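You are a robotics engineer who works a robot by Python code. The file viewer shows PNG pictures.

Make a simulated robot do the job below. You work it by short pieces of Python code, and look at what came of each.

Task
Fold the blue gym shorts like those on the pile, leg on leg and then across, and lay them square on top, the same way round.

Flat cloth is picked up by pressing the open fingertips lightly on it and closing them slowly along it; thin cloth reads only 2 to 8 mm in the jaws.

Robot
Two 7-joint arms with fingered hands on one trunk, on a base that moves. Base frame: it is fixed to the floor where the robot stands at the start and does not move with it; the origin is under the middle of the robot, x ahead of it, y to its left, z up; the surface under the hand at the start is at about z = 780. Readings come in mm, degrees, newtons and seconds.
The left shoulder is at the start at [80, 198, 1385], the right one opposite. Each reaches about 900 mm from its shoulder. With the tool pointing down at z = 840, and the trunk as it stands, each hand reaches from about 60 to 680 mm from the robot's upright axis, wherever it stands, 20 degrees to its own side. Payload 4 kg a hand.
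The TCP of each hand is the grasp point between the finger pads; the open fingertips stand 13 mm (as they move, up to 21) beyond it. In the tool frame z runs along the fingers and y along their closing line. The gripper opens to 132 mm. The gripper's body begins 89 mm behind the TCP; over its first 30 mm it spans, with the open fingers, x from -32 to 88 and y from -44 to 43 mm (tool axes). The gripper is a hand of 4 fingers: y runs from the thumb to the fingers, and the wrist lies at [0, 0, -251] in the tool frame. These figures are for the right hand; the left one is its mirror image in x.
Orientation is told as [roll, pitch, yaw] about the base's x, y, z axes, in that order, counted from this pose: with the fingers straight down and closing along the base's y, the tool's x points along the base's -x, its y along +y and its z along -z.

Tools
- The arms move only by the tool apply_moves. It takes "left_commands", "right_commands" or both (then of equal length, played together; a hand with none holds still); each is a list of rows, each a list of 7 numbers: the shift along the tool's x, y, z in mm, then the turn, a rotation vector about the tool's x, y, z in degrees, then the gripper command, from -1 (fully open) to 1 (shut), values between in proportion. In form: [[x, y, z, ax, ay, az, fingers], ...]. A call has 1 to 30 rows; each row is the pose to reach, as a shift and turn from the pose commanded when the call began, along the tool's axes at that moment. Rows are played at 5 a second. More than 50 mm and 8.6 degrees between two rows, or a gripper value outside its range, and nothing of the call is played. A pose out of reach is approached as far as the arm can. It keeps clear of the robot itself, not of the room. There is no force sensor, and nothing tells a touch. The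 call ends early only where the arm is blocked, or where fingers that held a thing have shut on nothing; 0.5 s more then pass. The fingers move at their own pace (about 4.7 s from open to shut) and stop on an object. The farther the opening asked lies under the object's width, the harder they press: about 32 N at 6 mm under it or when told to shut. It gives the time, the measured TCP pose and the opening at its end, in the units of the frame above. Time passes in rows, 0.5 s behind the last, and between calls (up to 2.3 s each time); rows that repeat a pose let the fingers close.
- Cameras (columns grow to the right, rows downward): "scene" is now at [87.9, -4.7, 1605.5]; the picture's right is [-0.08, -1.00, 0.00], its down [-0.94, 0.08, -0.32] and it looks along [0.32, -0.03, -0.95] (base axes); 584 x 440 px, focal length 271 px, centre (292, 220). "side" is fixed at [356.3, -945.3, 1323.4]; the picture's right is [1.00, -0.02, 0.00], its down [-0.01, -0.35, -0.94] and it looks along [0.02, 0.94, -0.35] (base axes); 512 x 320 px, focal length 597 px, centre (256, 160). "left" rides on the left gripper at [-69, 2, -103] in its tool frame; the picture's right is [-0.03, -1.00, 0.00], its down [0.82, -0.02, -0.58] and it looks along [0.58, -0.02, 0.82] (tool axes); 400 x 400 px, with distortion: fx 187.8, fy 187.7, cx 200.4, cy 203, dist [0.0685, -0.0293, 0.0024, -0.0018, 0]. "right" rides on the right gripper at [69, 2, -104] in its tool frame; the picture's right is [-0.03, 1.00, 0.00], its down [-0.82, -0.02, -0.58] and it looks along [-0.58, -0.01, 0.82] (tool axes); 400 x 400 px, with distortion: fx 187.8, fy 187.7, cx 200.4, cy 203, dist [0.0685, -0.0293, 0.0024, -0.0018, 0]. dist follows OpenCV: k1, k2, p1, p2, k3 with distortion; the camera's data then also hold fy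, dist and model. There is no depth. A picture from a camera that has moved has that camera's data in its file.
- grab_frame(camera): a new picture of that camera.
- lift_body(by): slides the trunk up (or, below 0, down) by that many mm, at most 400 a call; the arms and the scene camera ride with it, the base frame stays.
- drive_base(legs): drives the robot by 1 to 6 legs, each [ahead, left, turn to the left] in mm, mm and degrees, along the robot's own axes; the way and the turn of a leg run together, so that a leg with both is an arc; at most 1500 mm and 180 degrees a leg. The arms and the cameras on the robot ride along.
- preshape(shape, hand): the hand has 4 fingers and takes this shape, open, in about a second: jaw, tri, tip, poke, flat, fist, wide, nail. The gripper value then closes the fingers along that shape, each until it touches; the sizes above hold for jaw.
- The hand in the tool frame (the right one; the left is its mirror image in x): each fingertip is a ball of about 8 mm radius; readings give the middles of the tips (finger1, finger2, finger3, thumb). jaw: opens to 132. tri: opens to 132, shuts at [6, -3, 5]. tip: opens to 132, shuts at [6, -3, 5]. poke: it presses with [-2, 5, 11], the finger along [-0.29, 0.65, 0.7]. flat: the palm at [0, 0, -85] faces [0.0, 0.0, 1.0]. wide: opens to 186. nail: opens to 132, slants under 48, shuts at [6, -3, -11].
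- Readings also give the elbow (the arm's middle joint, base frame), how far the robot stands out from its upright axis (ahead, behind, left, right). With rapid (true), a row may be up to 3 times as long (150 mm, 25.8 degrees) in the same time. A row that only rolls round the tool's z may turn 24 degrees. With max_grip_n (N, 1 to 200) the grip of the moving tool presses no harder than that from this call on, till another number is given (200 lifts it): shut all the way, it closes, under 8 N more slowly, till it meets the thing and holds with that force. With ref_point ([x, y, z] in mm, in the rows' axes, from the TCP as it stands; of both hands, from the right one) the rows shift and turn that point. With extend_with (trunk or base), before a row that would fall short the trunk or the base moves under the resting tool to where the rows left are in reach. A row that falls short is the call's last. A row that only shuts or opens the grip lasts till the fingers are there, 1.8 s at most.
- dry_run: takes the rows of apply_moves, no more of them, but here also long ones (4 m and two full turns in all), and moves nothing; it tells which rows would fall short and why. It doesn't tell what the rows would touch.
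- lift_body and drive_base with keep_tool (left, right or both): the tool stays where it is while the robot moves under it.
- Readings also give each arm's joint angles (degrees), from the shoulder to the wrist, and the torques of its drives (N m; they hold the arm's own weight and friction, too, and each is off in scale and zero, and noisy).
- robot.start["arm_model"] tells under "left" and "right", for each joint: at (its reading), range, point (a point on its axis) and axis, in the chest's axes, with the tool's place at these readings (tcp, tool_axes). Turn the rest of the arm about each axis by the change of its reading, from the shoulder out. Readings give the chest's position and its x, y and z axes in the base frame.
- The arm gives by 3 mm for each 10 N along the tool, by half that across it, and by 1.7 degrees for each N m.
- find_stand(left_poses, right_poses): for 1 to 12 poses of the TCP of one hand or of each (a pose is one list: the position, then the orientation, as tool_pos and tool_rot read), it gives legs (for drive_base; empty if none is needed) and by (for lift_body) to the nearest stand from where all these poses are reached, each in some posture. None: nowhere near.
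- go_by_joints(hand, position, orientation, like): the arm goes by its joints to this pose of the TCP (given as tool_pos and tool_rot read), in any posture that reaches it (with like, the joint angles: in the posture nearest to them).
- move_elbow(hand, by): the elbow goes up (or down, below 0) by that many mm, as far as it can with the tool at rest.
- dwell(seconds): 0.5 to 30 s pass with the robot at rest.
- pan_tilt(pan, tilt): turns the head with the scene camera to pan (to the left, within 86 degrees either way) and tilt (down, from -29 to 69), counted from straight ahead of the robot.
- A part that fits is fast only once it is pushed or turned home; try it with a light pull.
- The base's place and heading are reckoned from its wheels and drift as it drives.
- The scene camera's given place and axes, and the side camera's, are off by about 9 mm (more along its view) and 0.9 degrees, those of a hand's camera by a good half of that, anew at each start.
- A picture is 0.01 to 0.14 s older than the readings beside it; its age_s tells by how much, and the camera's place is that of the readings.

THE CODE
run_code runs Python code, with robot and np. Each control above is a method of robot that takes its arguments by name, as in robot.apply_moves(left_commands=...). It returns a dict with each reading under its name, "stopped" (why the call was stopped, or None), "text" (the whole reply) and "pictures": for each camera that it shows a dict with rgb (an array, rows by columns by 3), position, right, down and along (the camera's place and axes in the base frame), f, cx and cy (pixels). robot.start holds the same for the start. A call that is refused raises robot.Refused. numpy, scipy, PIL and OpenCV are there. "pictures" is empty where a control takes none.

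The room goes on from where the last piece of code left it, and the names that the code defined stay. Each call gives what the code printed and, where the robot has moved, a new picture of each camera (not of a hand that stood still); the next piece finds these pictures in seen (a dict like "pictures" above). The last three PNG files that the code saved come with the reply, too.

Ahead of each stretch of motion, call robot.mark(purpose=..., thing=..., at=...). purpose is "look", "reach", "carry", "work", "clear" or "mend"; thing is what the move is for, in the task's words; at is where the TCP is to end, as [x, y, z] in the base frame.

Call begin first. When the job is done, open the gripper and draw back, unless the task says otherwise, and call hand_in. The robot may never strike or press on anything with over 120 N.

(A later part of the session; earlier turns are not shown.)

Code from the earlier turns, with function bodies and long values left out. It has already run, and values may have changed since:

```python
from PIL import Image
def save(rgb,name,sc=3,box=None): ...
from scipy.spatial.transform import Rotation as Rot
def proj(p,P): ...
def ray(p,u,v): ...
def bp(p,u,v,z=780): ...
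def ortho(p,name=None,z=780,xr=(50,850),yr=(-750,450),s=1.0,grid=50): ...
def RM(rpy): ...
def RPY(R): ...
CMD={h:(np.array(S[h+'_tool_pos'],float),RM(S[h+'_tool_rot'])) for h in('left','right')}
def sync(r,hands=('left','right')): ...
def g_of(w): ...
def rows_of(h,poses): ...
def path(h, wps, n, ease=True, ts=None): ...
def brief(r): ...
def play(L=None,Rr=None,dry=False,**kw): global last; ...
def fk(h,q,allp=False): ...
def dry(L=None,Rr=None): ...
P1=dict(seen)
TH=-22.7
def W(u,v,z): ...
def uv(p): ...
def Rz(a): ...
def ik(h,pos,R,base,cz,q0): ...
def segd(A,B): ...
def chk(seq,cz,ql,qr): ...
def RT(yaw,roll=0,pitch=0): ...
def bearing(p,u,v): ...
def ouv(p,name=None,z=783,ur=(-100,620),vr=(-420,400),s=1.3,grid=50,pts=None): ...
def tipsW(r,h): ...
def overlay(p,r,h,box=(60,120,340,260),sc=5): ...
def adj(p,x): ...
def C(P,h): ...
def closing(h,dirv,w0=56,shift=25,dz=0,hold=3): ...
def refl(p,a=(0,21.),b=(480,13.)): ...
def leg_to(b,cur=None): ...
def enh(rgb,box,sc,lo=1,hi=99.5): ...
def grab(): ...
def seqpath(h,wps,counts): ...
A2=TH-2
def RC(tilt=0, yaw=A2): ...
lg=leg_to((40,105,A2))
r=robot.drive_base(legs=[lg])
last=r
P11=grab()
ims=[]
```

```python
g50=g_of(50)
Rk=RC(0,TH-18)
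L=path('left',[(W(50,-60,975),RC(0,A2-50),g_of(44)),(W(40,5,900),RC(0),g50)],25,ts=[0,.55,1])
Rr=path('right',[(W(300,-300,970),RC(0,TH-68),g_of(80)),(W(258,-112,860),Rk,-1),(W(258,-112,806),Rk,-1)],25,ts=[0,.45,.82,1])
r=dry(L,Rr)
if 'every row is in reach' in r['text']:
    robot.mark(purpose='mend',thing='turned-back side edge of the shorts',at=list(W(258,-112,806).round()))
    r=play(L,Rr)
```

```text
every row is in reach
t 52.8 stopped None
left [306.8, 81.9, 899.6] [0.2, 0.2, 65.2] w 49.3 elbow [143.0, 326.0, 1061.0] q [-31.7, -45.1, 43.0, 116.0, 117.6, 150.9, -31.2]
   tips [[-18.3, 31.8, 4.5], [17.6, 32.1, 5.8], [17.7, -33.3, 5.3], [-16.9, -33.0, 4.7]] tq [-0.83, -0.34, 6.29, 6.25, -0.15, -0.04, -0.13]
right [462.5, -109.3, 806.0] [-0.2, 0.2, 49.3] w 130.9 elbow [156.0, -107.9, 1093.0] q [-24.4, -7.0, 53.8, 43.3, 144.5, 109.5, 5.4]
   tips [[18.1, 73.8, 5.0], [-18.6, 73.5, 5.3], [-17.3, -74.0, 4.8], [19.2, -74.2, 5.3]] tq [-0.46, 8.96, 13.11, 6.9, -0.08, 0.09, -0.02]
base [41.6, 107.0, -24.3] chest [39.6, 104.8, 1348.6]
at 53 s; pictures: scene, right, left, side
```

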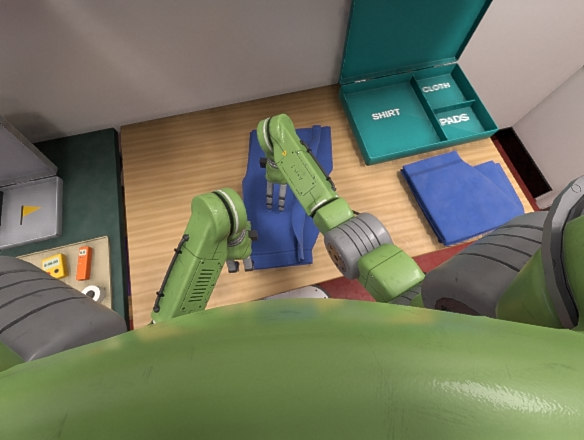

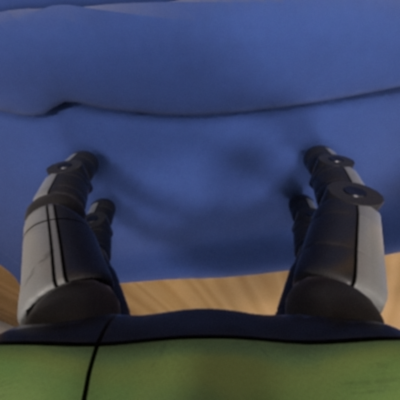

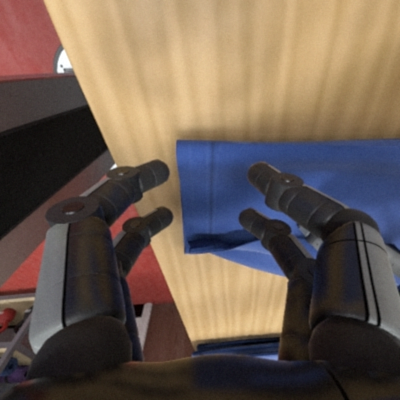

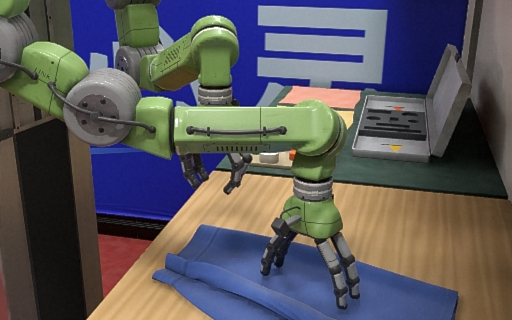

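```python
P12=dict(seen);r12=last
save(P12['side']['rgb'],'a.png',5,(140,210,400,320))
Image.fromarray(np.hstack([enh(P12['right']['rgb'],(0,0,400,300),2.2),enh(P12['left']['rgb'],(160,120,360,360),2.75)])).save('b.png')
save(P12['scene']['rgb'],'c.png',7,(385,135,545,260))
```

```text
at 53 s; pictures: a.png, b.png, c.png
```

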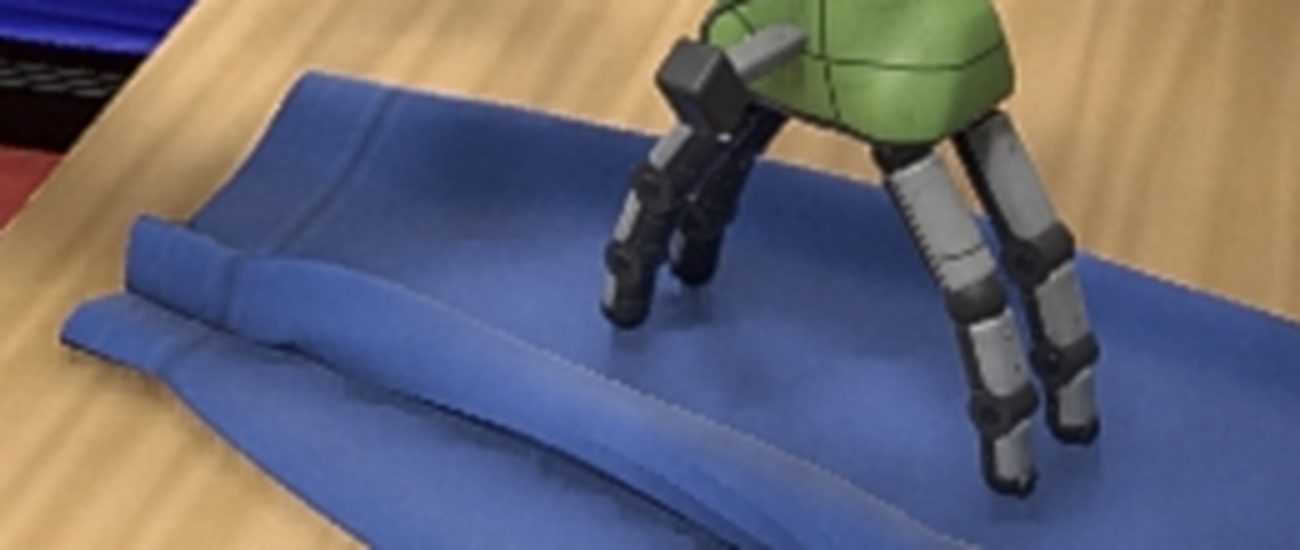

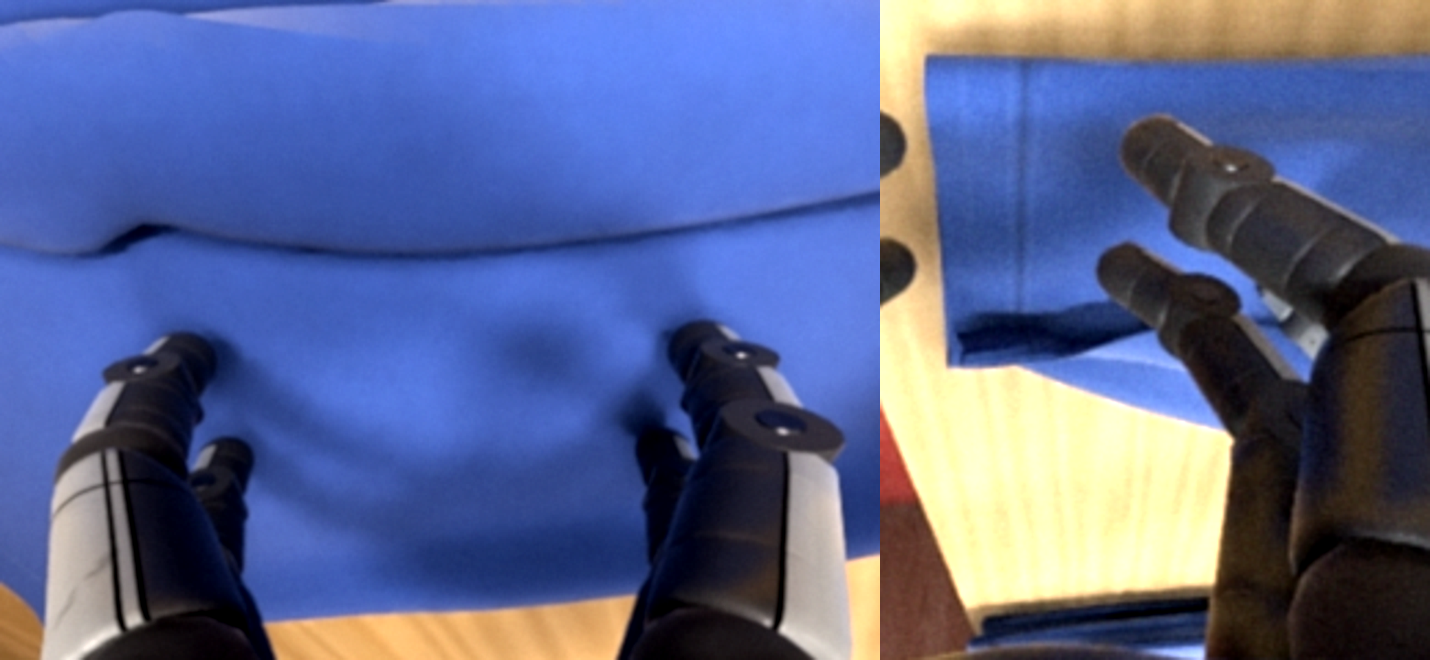

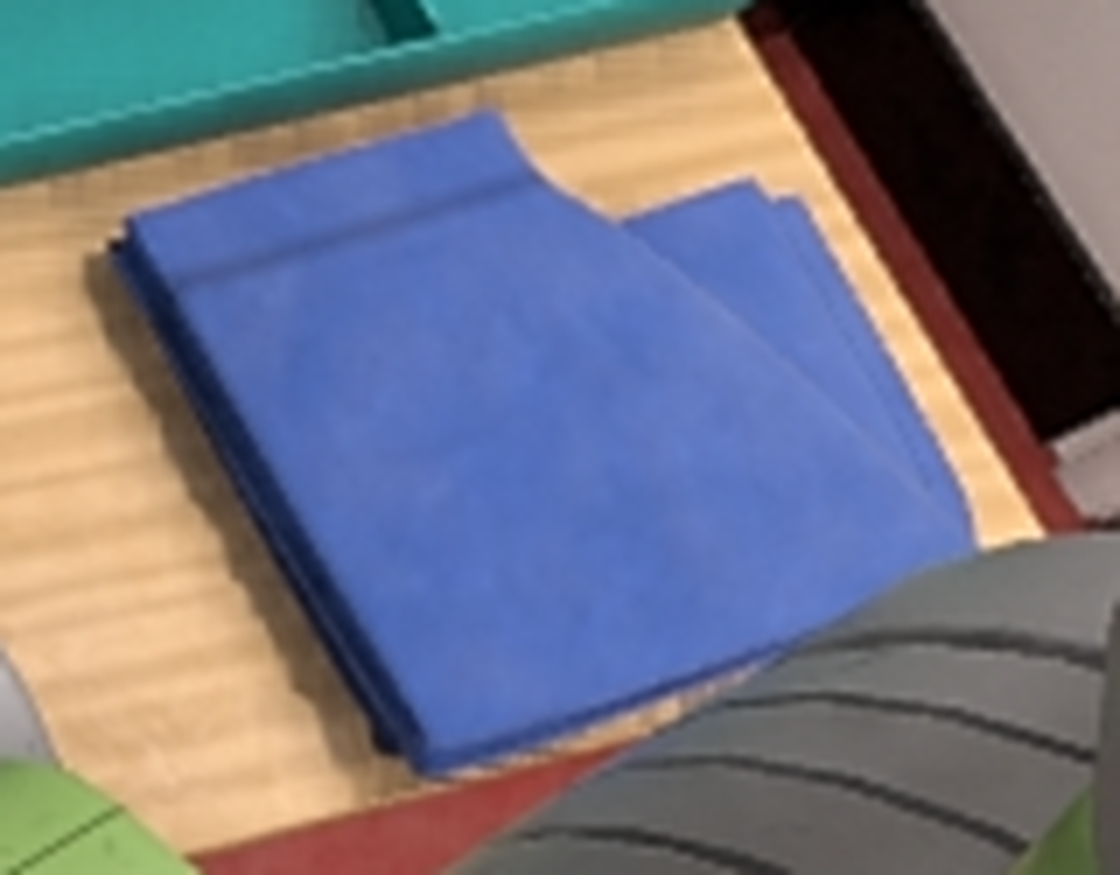

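```python
p0,R=CMD['right'];dx=R[:,0];print(uv(p0+dx*125))
Rr=path('right',[(p0+dx*95,R,-1),(p0+dx*128+[0,0,6],R,-1),(p0+dx*145+[0,0,50],R,-1)],16,ts=[0,.6,.8,1])
r=dry(None,Rr)
if 'every row is in reach' in r['text']:
    robot.mark(purpose='mend',thing='brush the turned-back side edge of the shorts flat',at=list(Rr[-1][0].round()))
    r=play(None,Rr)
```

```text
[ 219.3728757  -230.88206454]
every row is in reach
t 57.2 stopped None
left [306.3, 81.6, 899.9] [0.2, 0.1, 65.2] w 49.3 elbow [142.0, 326.0, 1063.0] q [-31.7, -44.7, 42.1, 116.1, 118.2, 150.3, -30.6]
   tips [[-18.3, 31.8, 4.5], [17.6, 32.1, 5.8], [17.7, -33.3, 5.3], [-16.9, -33.0, 4.7]] tq [-0.71, 0.2, 6.13, 6.44, -0.08, -0.11, -0.11]
right [368.8, -219.8, 856.0] [-0.2, 0.1, 49.3] w 131.1 elbow [76.0, -123.0, 1104.0] q [-6.3, -31.4, 71.8, 57.1, 138.7, 120.3, -18.5]
   tips [[18.1, 73.8, 5.0], [-18.6, 73.5, 5.3], [-17.3, -74.0, 4.8], [19.2, -74.2, 5.3]] tq [-0.64, 4.78, 12.36, 7.28, -0.01, -0.02, 0.05]
base [41.6, 107.0, -24.3] chest [39.1, 104.5, 1351.3]
at 57 s; pictures: scene, right, side
```

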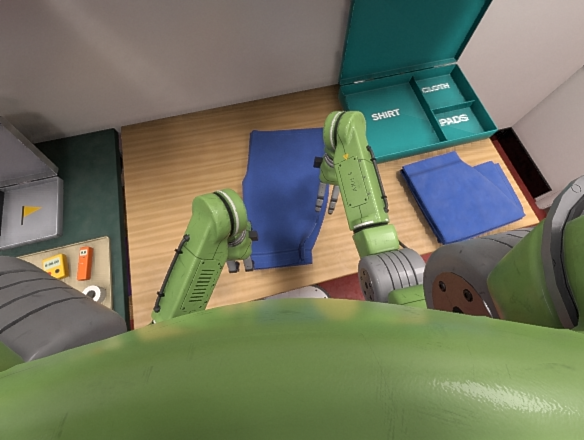

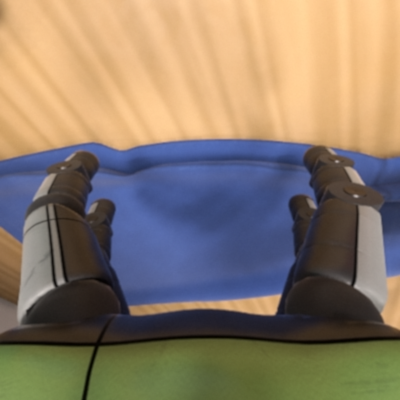

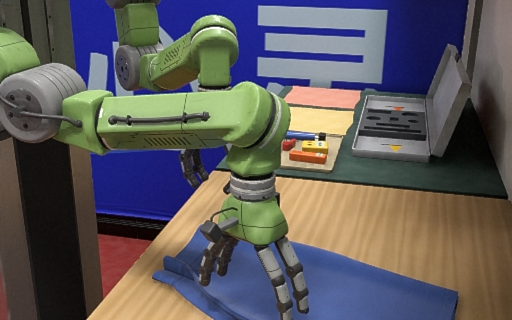

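```python
P13=grab();r13=last
save(P13['side']['rgb'],'a.png',6,(140,215,360,320))
Image.fromarray(np.hstack([enh(P13['right']['rgb'],(0,100,400,320),2.2)[:480],enh(P13['left']['rgb'],(160,130,360,304.6),2.75)[:480]])).save('b.png')
ouv(P13['scene'],'c.png',z=786,ur=(-60,540),vr=(-360,100),s=1.7)
```

```text
at 57 s; pictures: a.png, b.png, c.png
```

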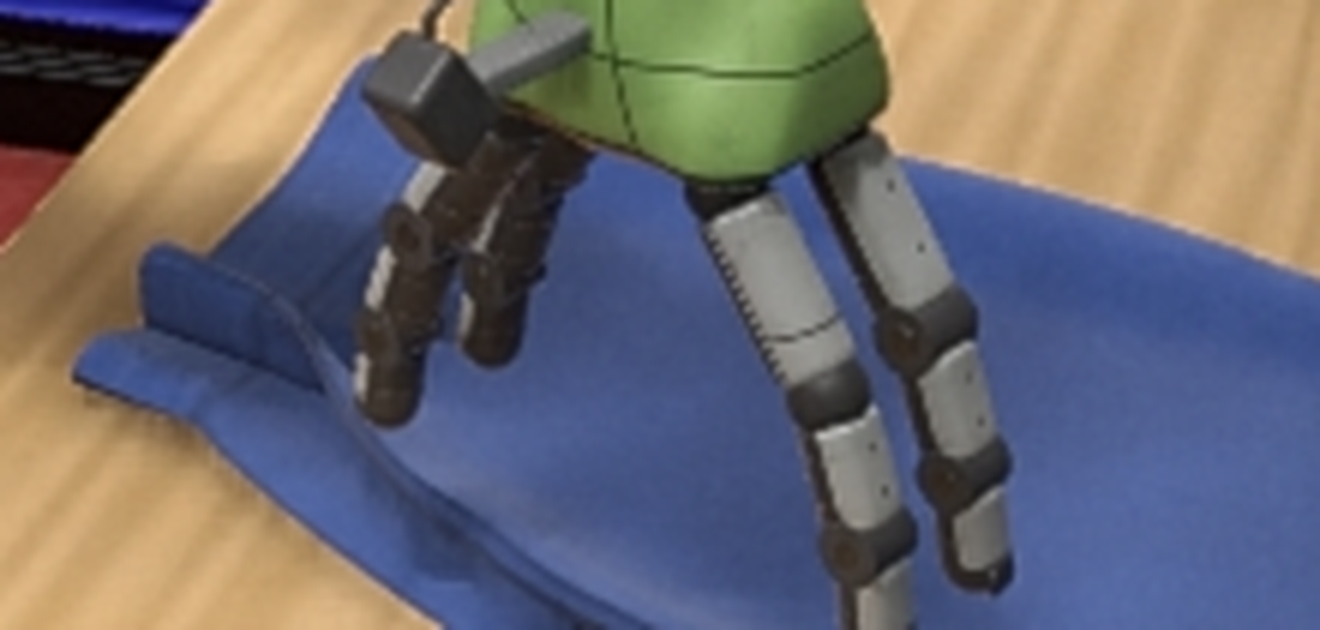

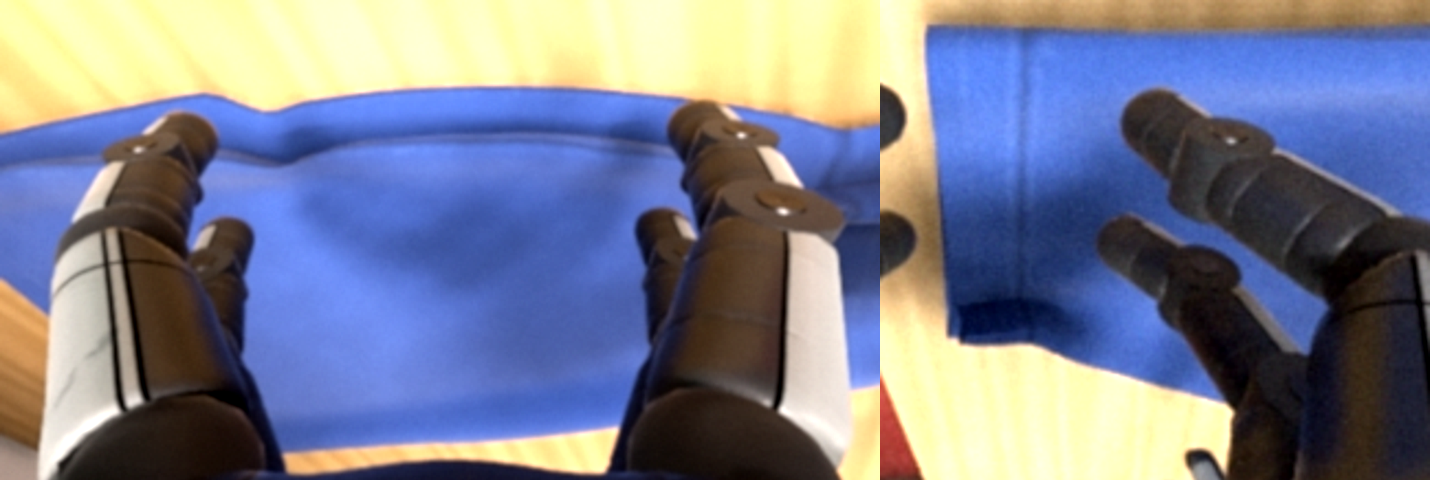

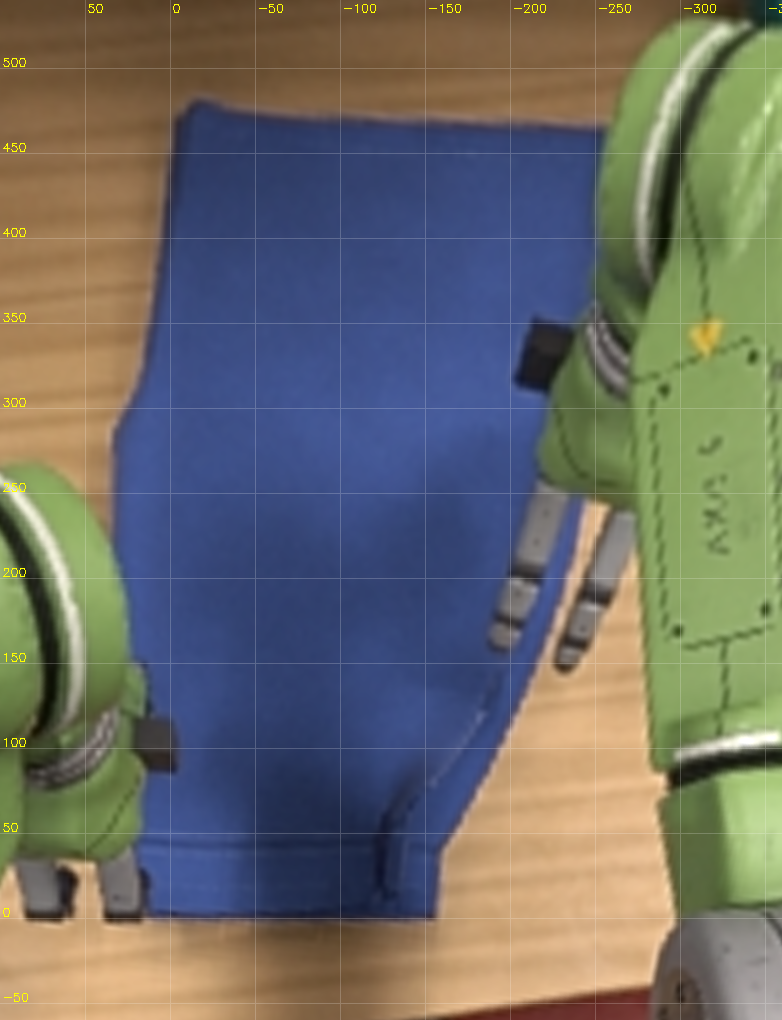

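```python
Image.fromarray(np.hstack([ouv(C(P13,'left'),z=788,ur=(-60,160),vr=(-220,60),s=2.5,grid=20),ouv(C(P13,'right'),z=788,ur=(-60,160),vr=(-220,60),s=2.5,grid=20)])).save('a.png')
g46=g_of(46);g26=g_of(26)
Rg=RC(0,TH-1)
L=seqpath('left',[(W(38,25,880),Rg,g46),(W(38,30,860),Rg,g46),(W(36,18,835),Rg,g46),(W(34,-6,812),Rg,g46),(W(33,-6,793),Rg,g46)],[14,5,4,5,2])
Rr=seqpath('right',[(W(45,-112,858),Rg,g_of(56)),(W(36,-104,808),Rg,g_of(30)),(W(35,-128,805),Rg,g_of(30)),(W(33,-150,803),Rg,g46),(W(32,-146,793),Rg,g46)],[14,5,4,5,2])
r=dry(L,Rr)
```

```text
every row is in reach
at 57 s; pictures: scene, side, a.png
```

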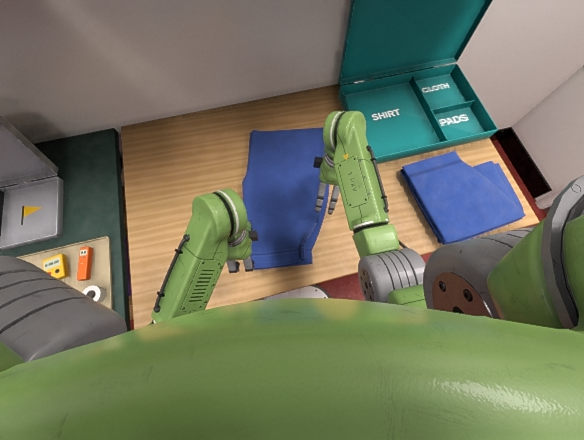

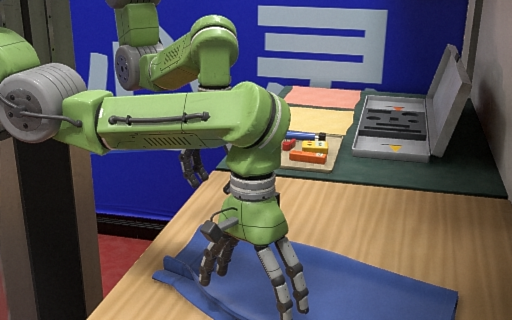

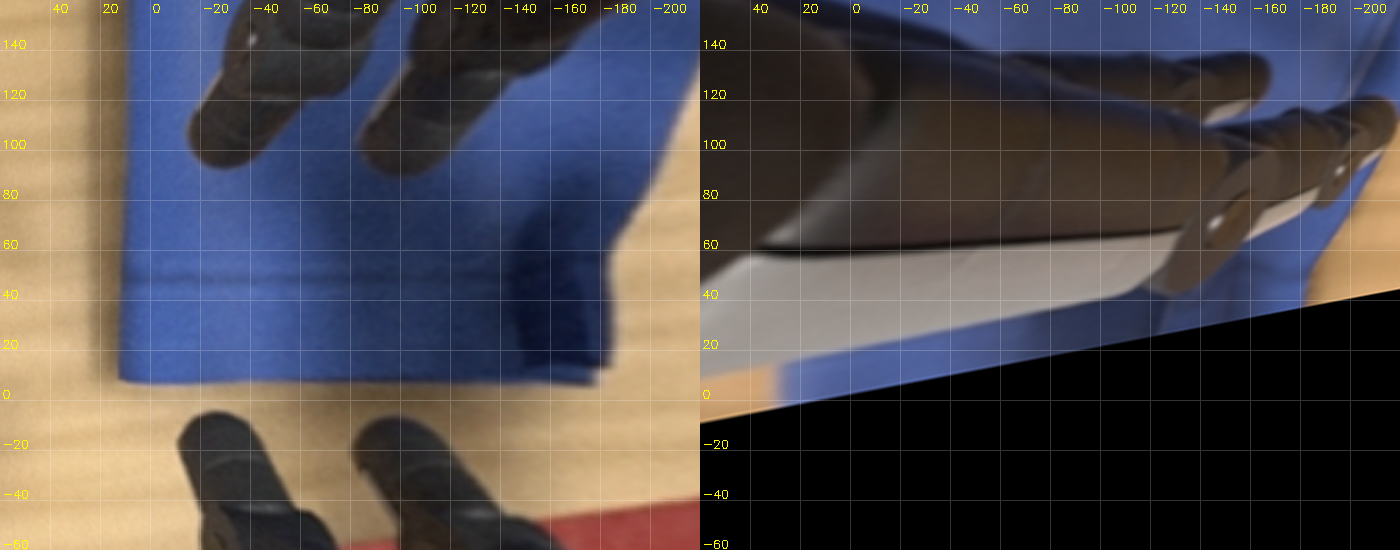

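```python
L=seqpath('left',[(W(38,22,885),Rg,g46),(W(37,27,862),Rg,g46),(W(35,8,838),Rg,g46),(W(33,-12,812),Rg,g46),(W(32,-12,793),Rg,g46)],[13,5,4,5,3])
Rr=seqpath('right',[(W(50,-114,856),Rg,g_of(58)),(W(36,-106,808),Rg,g_of(32)),(W(35,-127,804),Rg,g_of(32)),(W(33,-146,801),Rg,g46),(W(32,-146,793),Rg,g46)],[13,5,4,5,3])
r=dry(L,Rr)
if 'every row is in reach' in r['text']:
    robot.mark(purpose='reach',thing='waistband of the shorts',at=list(W(32,-146,793).round()))
    r=play(L,Rr)
    for h in('left','right'): print(h,np.array(r[h+'_tool_pos'])-CMD[h][0],tipsW(r,h)[:,2])
    P14=grab();save(P14['side']['rgb'],'a.png',6,(130,200,330,320))
```

```text
every row is in reach
t 63.8 stopped None
left [292.2, 68.0, 797.0] [-0.8, 0.3, 66.3] w 46.0 elbow [144.0, 341.0, 1039.0] q [-37.2, -36.1, 23.1, 111.4, 138.5, 120.7, -3.4]
   tips [[-17.8, 31.5, 4.9], [18.4, 30.6, 4.6], [17.5, -29.3, 4.9], [-18.3, -31.0, 5.3]] tq [-1.04, -2.36, 2.62, 3.96, 0.46, 0.17, -0.09]
right [241.7, -54.2, 796.5] [-0.8, 0.0, 66.2] w 46.4 elbow [-56.0, -130.0, 1079.0] q [-39.0, -52.9, 56.1, 87.6, 144.1, 109.8, 2.9]
   tips [[18.5, 31.0, 5.3], [-18.5, 31.9, 5.1], [-17.8, -31.1, 5.1], [19.1, -29.9, 4.7]] tq [-0.2, -2.93, 4.7, 3.83, 0.09, 0.31, 0.01]
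base [41.6, 106.9, -24.3] chest [37.0, 105.2, 1346.3]
left [ 0.30965365 -0.58054957  4.        ] [791.56754199 792.06961631 792.60126044 792.03759279]
right [1.52106332 0.83955441 3.5       ] [790.76768903 790.95510357 791.83472094 792.21792733]
at 64 s; pictures: scene, right, left, side, a.png
```

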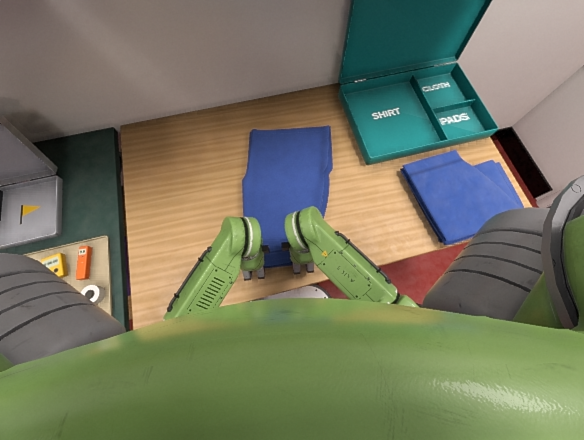

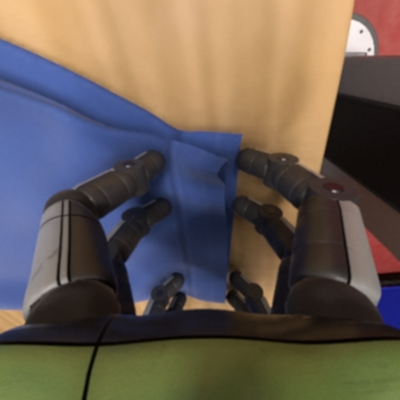

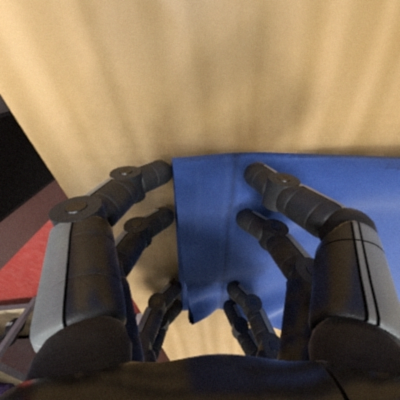

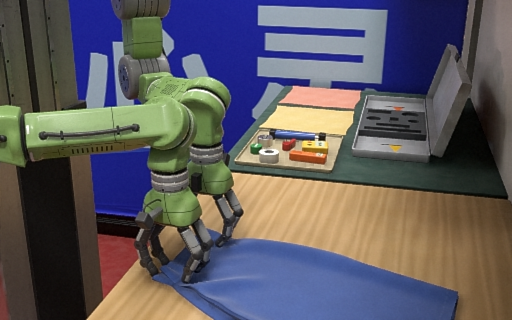

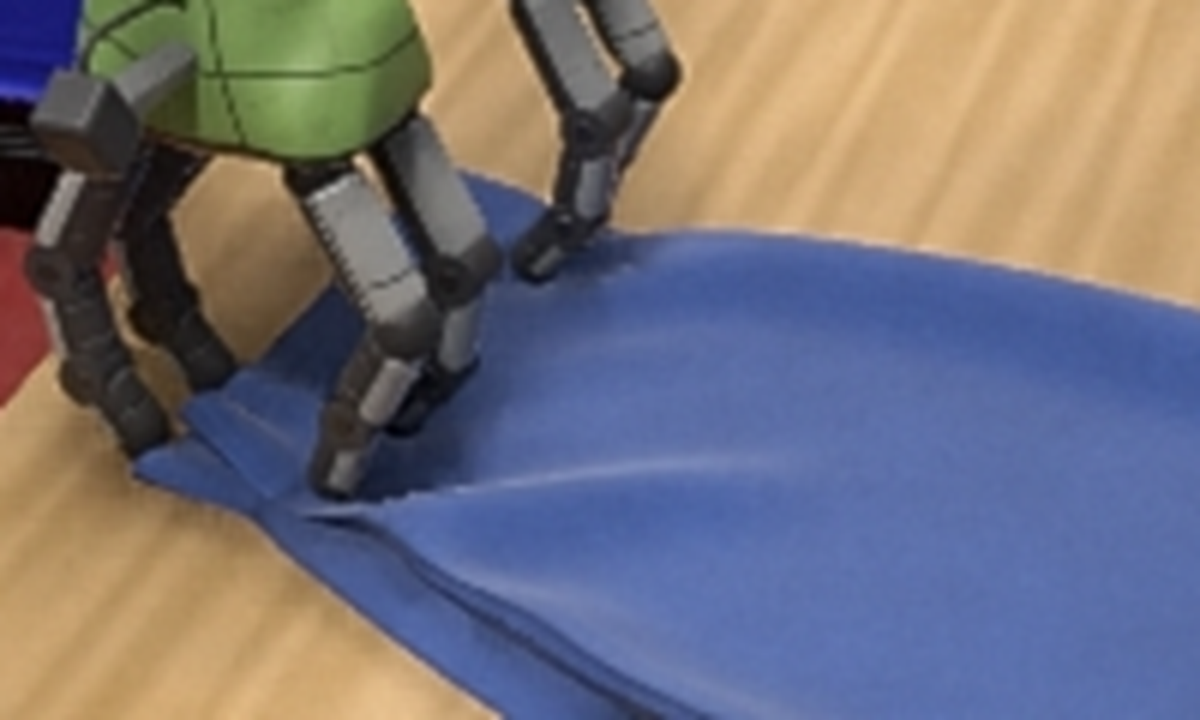

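```python
du=-Rg[:,1];print(du)
L=closing('left',du,w0=46,shift=18);Rr=closing('right',du,w0=46,shift=18)
robot.mark(purpose='work',thing='pinch the waistband of the shorts',at=list(Rr[-1][0].round()))
r=play(L,Rr)
P15=grab();save(P15['side']['rgb'],'a.png',6,(130,200,330,320))
Image.fromarray(np.hstack([enh(P15[h]['rgb'],(100,80,300,340),3.5) for h in('left','right')])).save('b.png')
ouv(P15['scene'],'c.png',z=786,ur=(-60,540),vr=(-360,100),s=1.7)
```

```text
[ 0.91566259 -0.40194778 -0.        ]
t 66.2 stopped None
left [306.3, 61.1, 796.0] [-0.2, 0.3, 66.1] w 15.8 elbow [148.0, 325.0, 1035.0] q [-34.4, -33.6, 24.0, 108.6, 137.9, 122.5, -7.5]
   tips [[-18.1, 6.7, 0.8], [18.2, 8.9, 1.1], [18.0, -6.7, 0.6], [-18.4, -11.0, 3.4]] tq [-0.07, -0.56, 3.95, 4.45, -1.41, -0.82, -0.08]
right [256.4, -60.1, 795.6] [-0.2, 0.0, 66.3] w 15.6 elbow [-43.0, -123.0, 1076.0] q [-36.2, -50.0, 56.7, 84.6, 143.8, 111.2, -0.6]
   tips [[17.7, 7.3, 1.0], [-18.0, 9.5, 0.4], [-17.8, -8.3, 1.3], [17.0, -7.6, 2.3]] tq [0.16, -1.36, 6.53, 4.57, -0.84, -0.41, -0.03]
base [41.6, 106.9, -24.3] chest [36.5, 105.6, 1346.1]
at 66 s; pictures: scene, right, left, side, a.png, b.png, c.png
```

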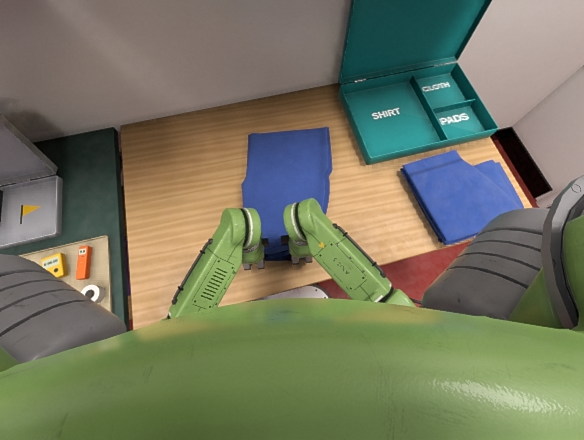

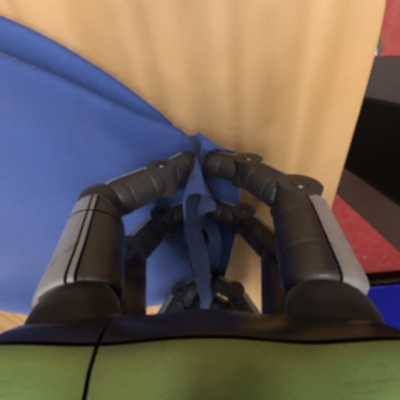

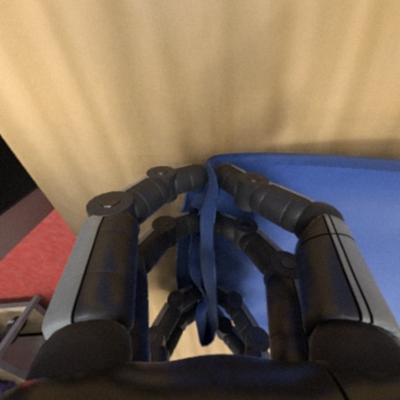

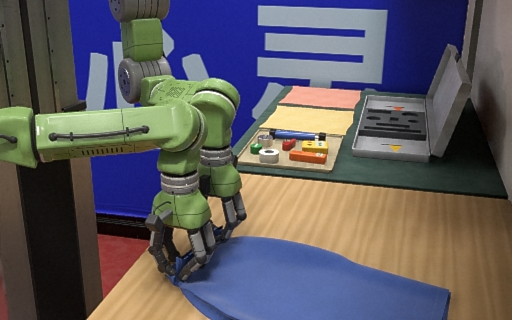

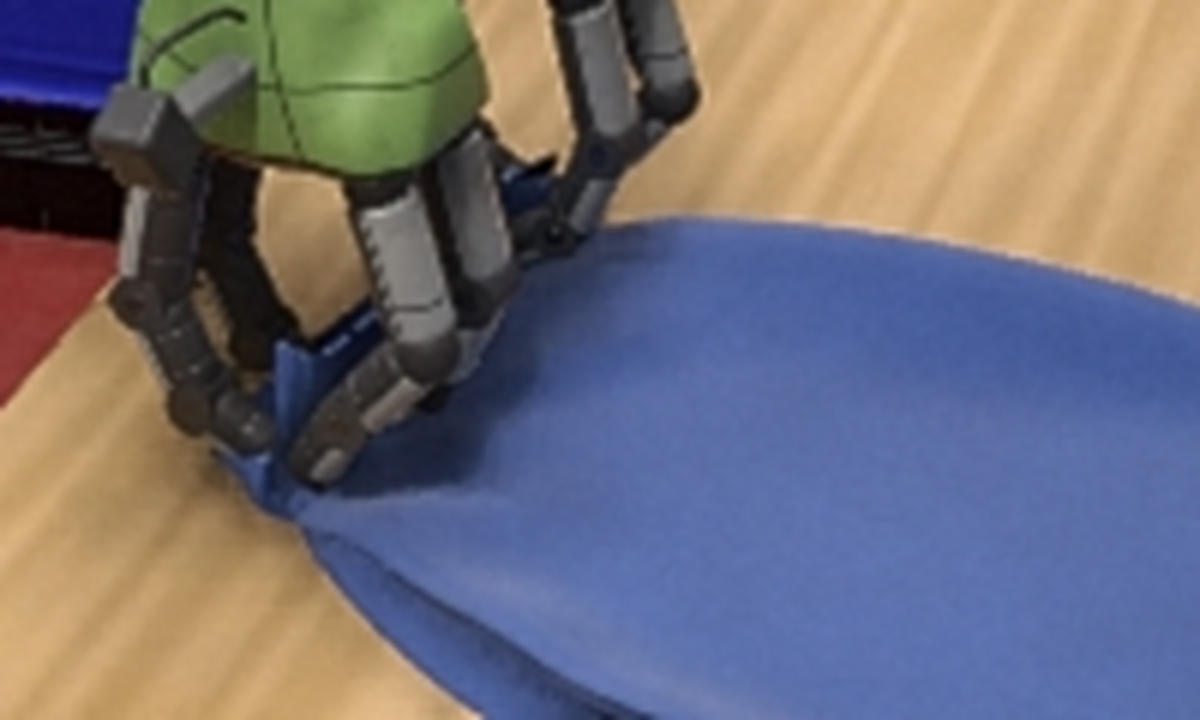

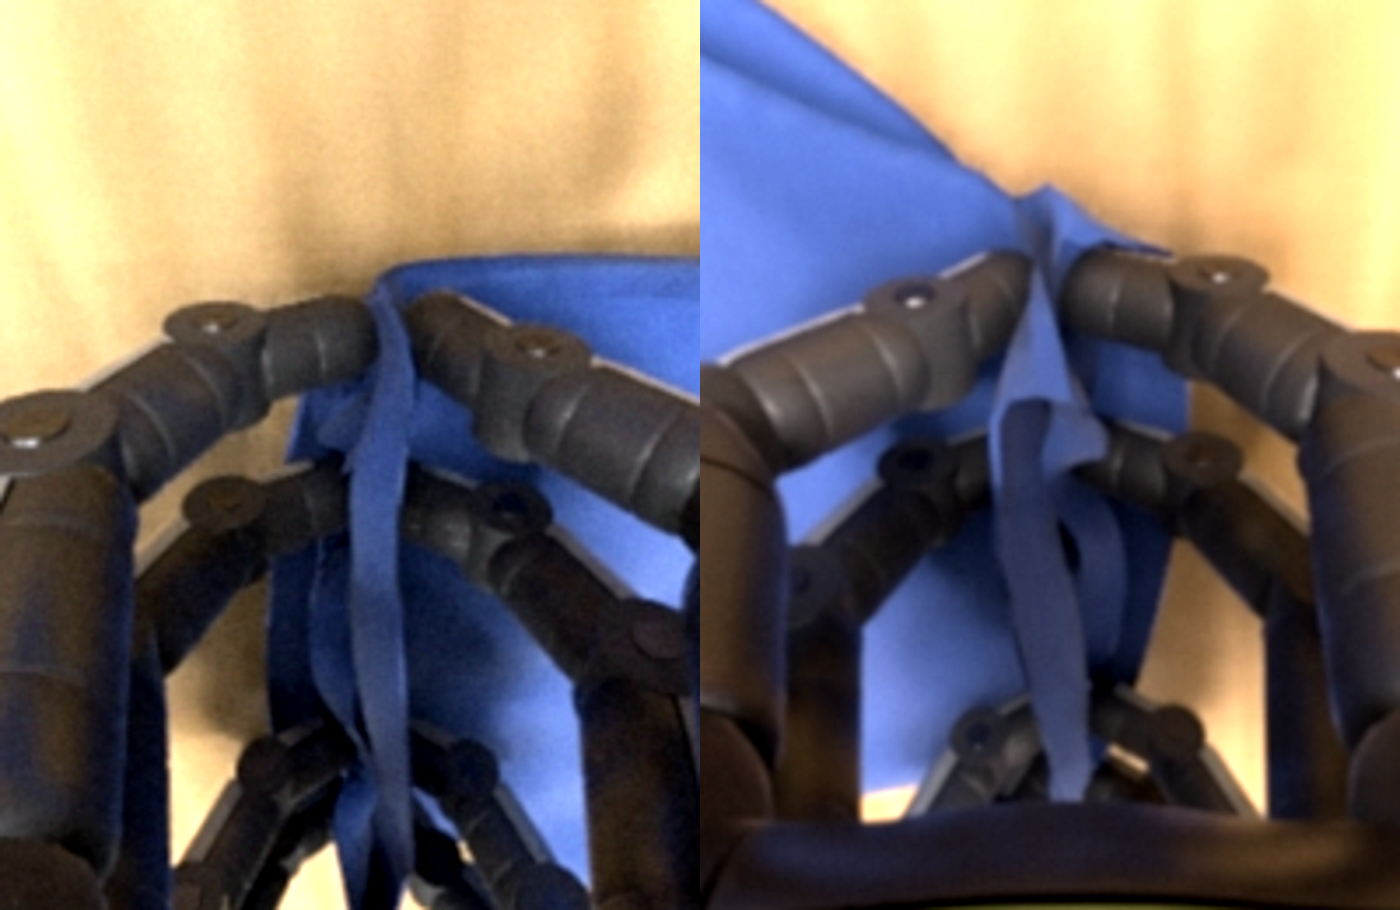

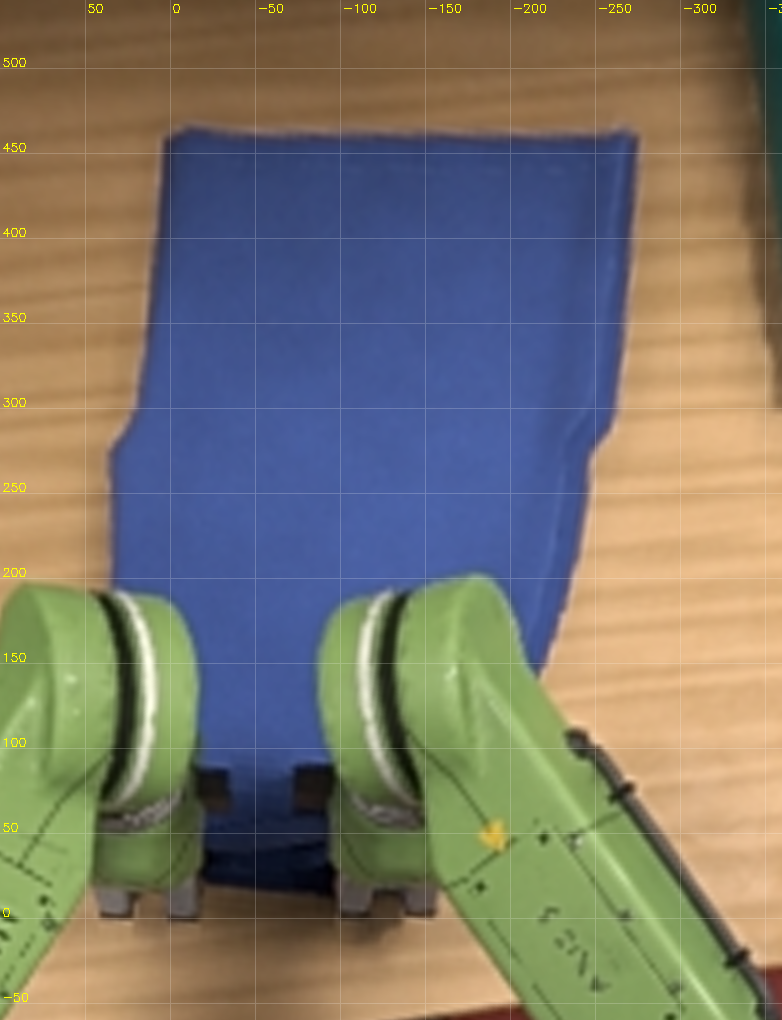

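```python
NL=uv(CMD['left'][0]);NR=uv(CMD['right'][0]);print(NL,NR)
L=path('left',[(W(NL[0]+4,NL[1],850),RC(4,TH-1),1)],6)
Rr=path('right',[(W(NR[0]+4,NR[1],850),RC(4,TH-1),1)],6)
r=dry(L,Rr)
if 'every row is in reach' in r['text']:
    robot.mark(purpose='work',thing='fold the shorts across',at=list(W(330,-150,815).round()))
    r=play(L,Rr)
    P16=grab();save(P16['side']['rgb'],'a.png',6,(130,190,330,320))
    Image.fromarray(np.hstack([enh(P16[h]['rgb'],(100,80,300,340),3.5) for h in('left','right')])).save('b.png')
```

```text
[ 49.99725851 -12.31414332] [  49.99725851 -146.31414332]
every row is in reach
t 67.8 stopped None
left [311.7, 60.1, 849.7] [-4.0, 0.2, 66.3] w 15.6 elbow [148.1, 331.0, 1044.0] q [-36.2, -38.9, 31.4, 114.8, 130.1, 130.9, -11.3]
   tips [[-18.1, 6.7, 0.8], [18.2, 8.9, 1.1], [18.0, -6.7, 0.6], [-18.4, -11.0, 3.4]] tq [-0.45, 0.59, 5.63, 6.35, -0.6, -0.23, -0.08]
right [261.0, -62.1, 849.6] [-4.1, 0.0, 66.1] w 15.0 elbow [-53.0, -128.0, 1084.0] q [-38.3, -54.1, 59.3, 94.7, 137.0, 119.2, -3.0]
   tips [[18.0, 7.0, 1.3], [-17.8, 9.1, 2.0], [-18.2, -8.3, 2.6], [18.4, -9.2, 1.9]] tq [-0.19, -0.12, 9.03, 6.68, -0.34, 0.02, -0.05]
base [41.6, 107.0, -24.3] chest [38.3, 104.7, 1346.0]
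at 68 s; pictures: scene, right, left, side, a.png, b.png
```

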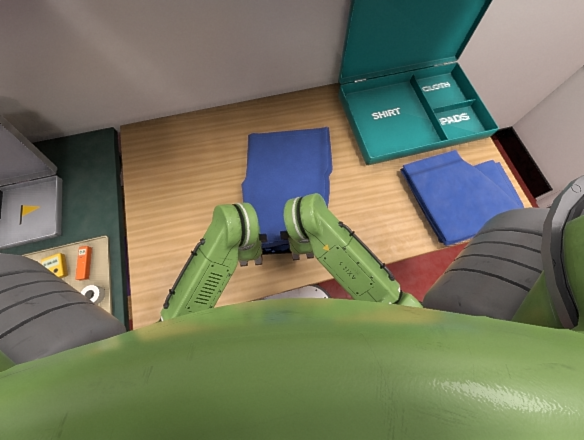

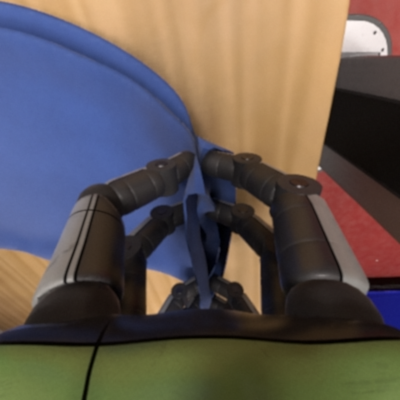

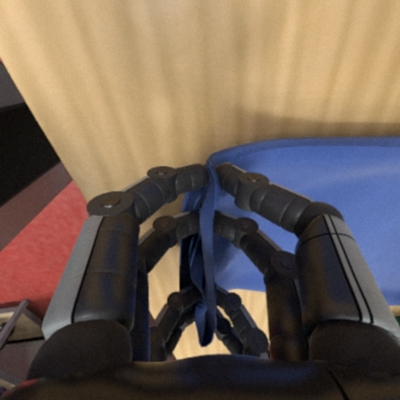

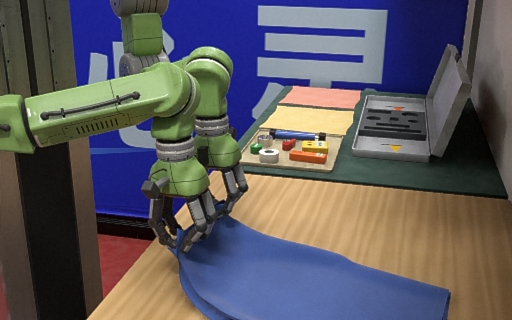

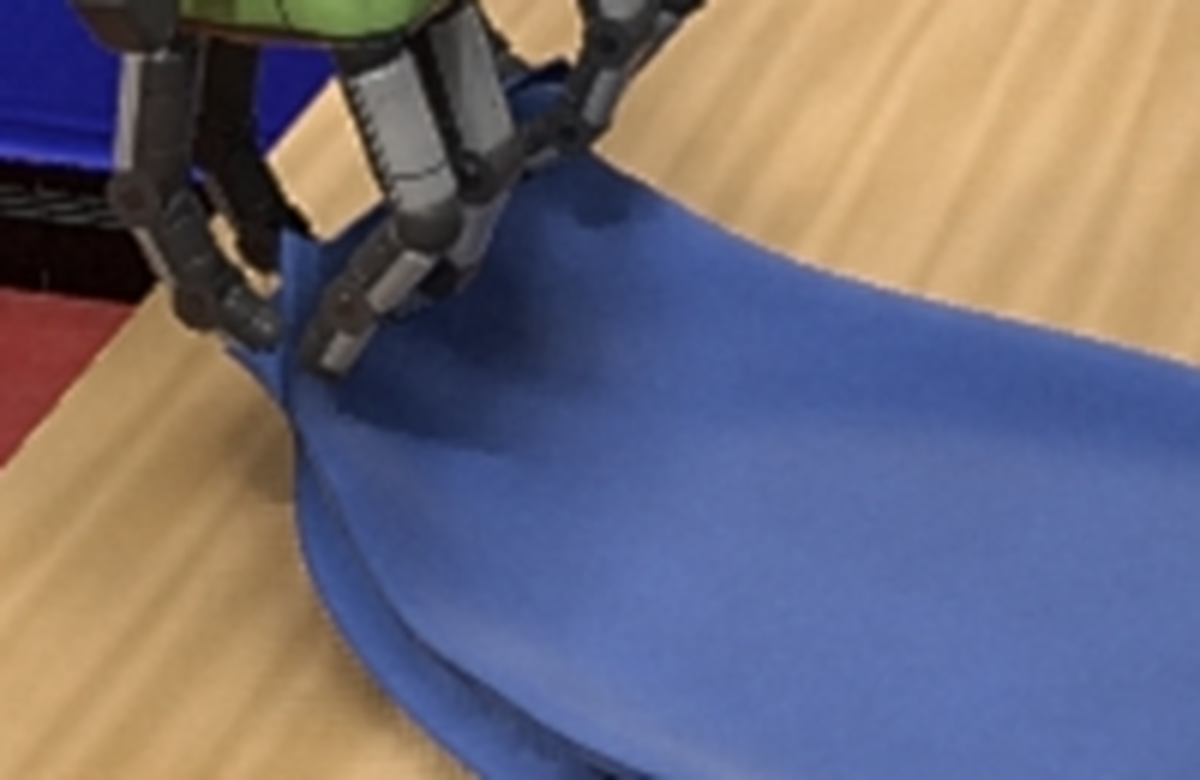

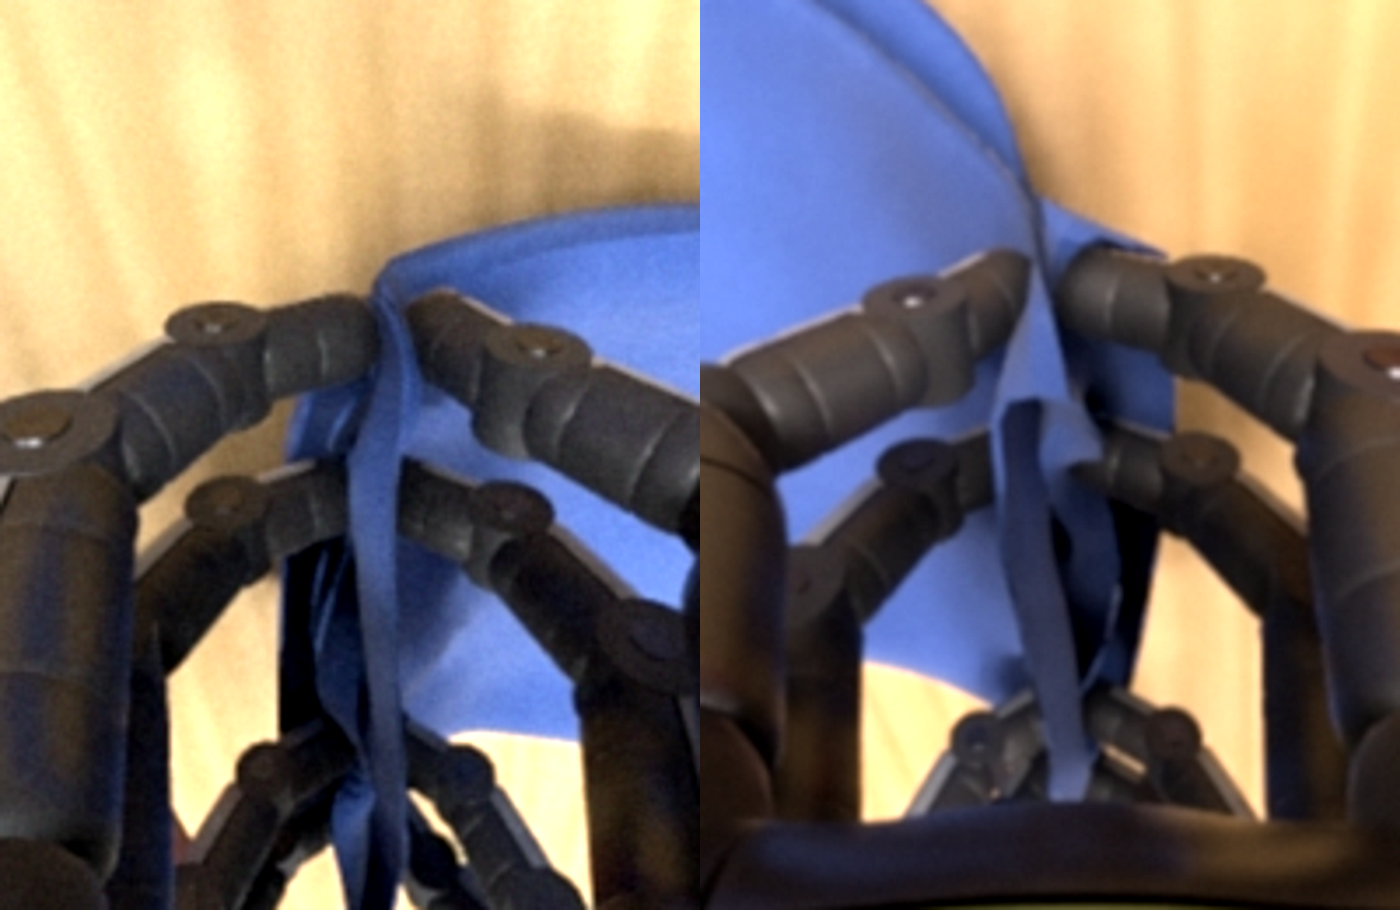

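```python
vl,vr=NL[1],NR[1]
def both(wps,n,**k):
    return (path('left',[(W(u,vl+dv,z),RC(t,y),g) for u,dv,z,t,y,g in wps],n,**k),path('right',[(W(u,vr+dv,z),RC(t,y),g) for u,dv,z,t,y,g in wps],n,**k))
for ua,t in[(48,15),(55,15),(65,14)]:
    L,Rr=both([(ua,0,960,t*.7,TH-1,1),(ua+10,0,1045,t,TH-1,1)],14)
    print(ua,t);r=dry(L,Rr)
    if 'every row is in reach' in r['text']: break
if 'every row is in reach' in r['text']:
    r=play(L,Rr)
    P17=grab();save(P17['side']['rgb'],'a.png',3.5,(100,80,480,320))
    ouv(P17['scene'],'c.png',z=786,ur=(-60,540),vr=(-360,100),s=1.7)
```

```text
48 15
every row is in reach
t 71.0 stopped None
left [315.8, 59.2, 1045.1] [-14.8, 0.2, 66.1] w 15.6 elbow [162.0, 329.0, 1125.0] q [-44.3, -66.9, 79.6, 116.1, 96.0, 162.0, -34.0]
   tips [[-18.1, 6.7, 0.8], [18.2, 8.9, 1.1], [18.0, -6.7, 0.6], [-18.4, -11.0, 3.4]] tq [-0.35, -0.88, 6.8, 5.89, -0.94, -0.65, -0.1]
right [265.1, -63.6, 1044.4] [-15.1, 0.0, 66.3] w 14.5 elbow [-39.9, -136.0, 1131.0] q [-46.5, -67.5, 83.2, 111.7, 100.0, 157.1, -28.6]
   tips [[18.0, 7.0, 1.3], [-17.7, 9.6, 0.5], [-18.3, -8.2, 1.6], [18.4, -9.2, 1.9]] tq [0.06, -0.6, 10.06, 6.31, -0.63, -0.38, -0.09]
base [41.6, 107.0, -24.3] chest [38.4, 104.8, 1346.9]
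at 71 s; pictures: scene, right, left, side, a.png, c.png
```

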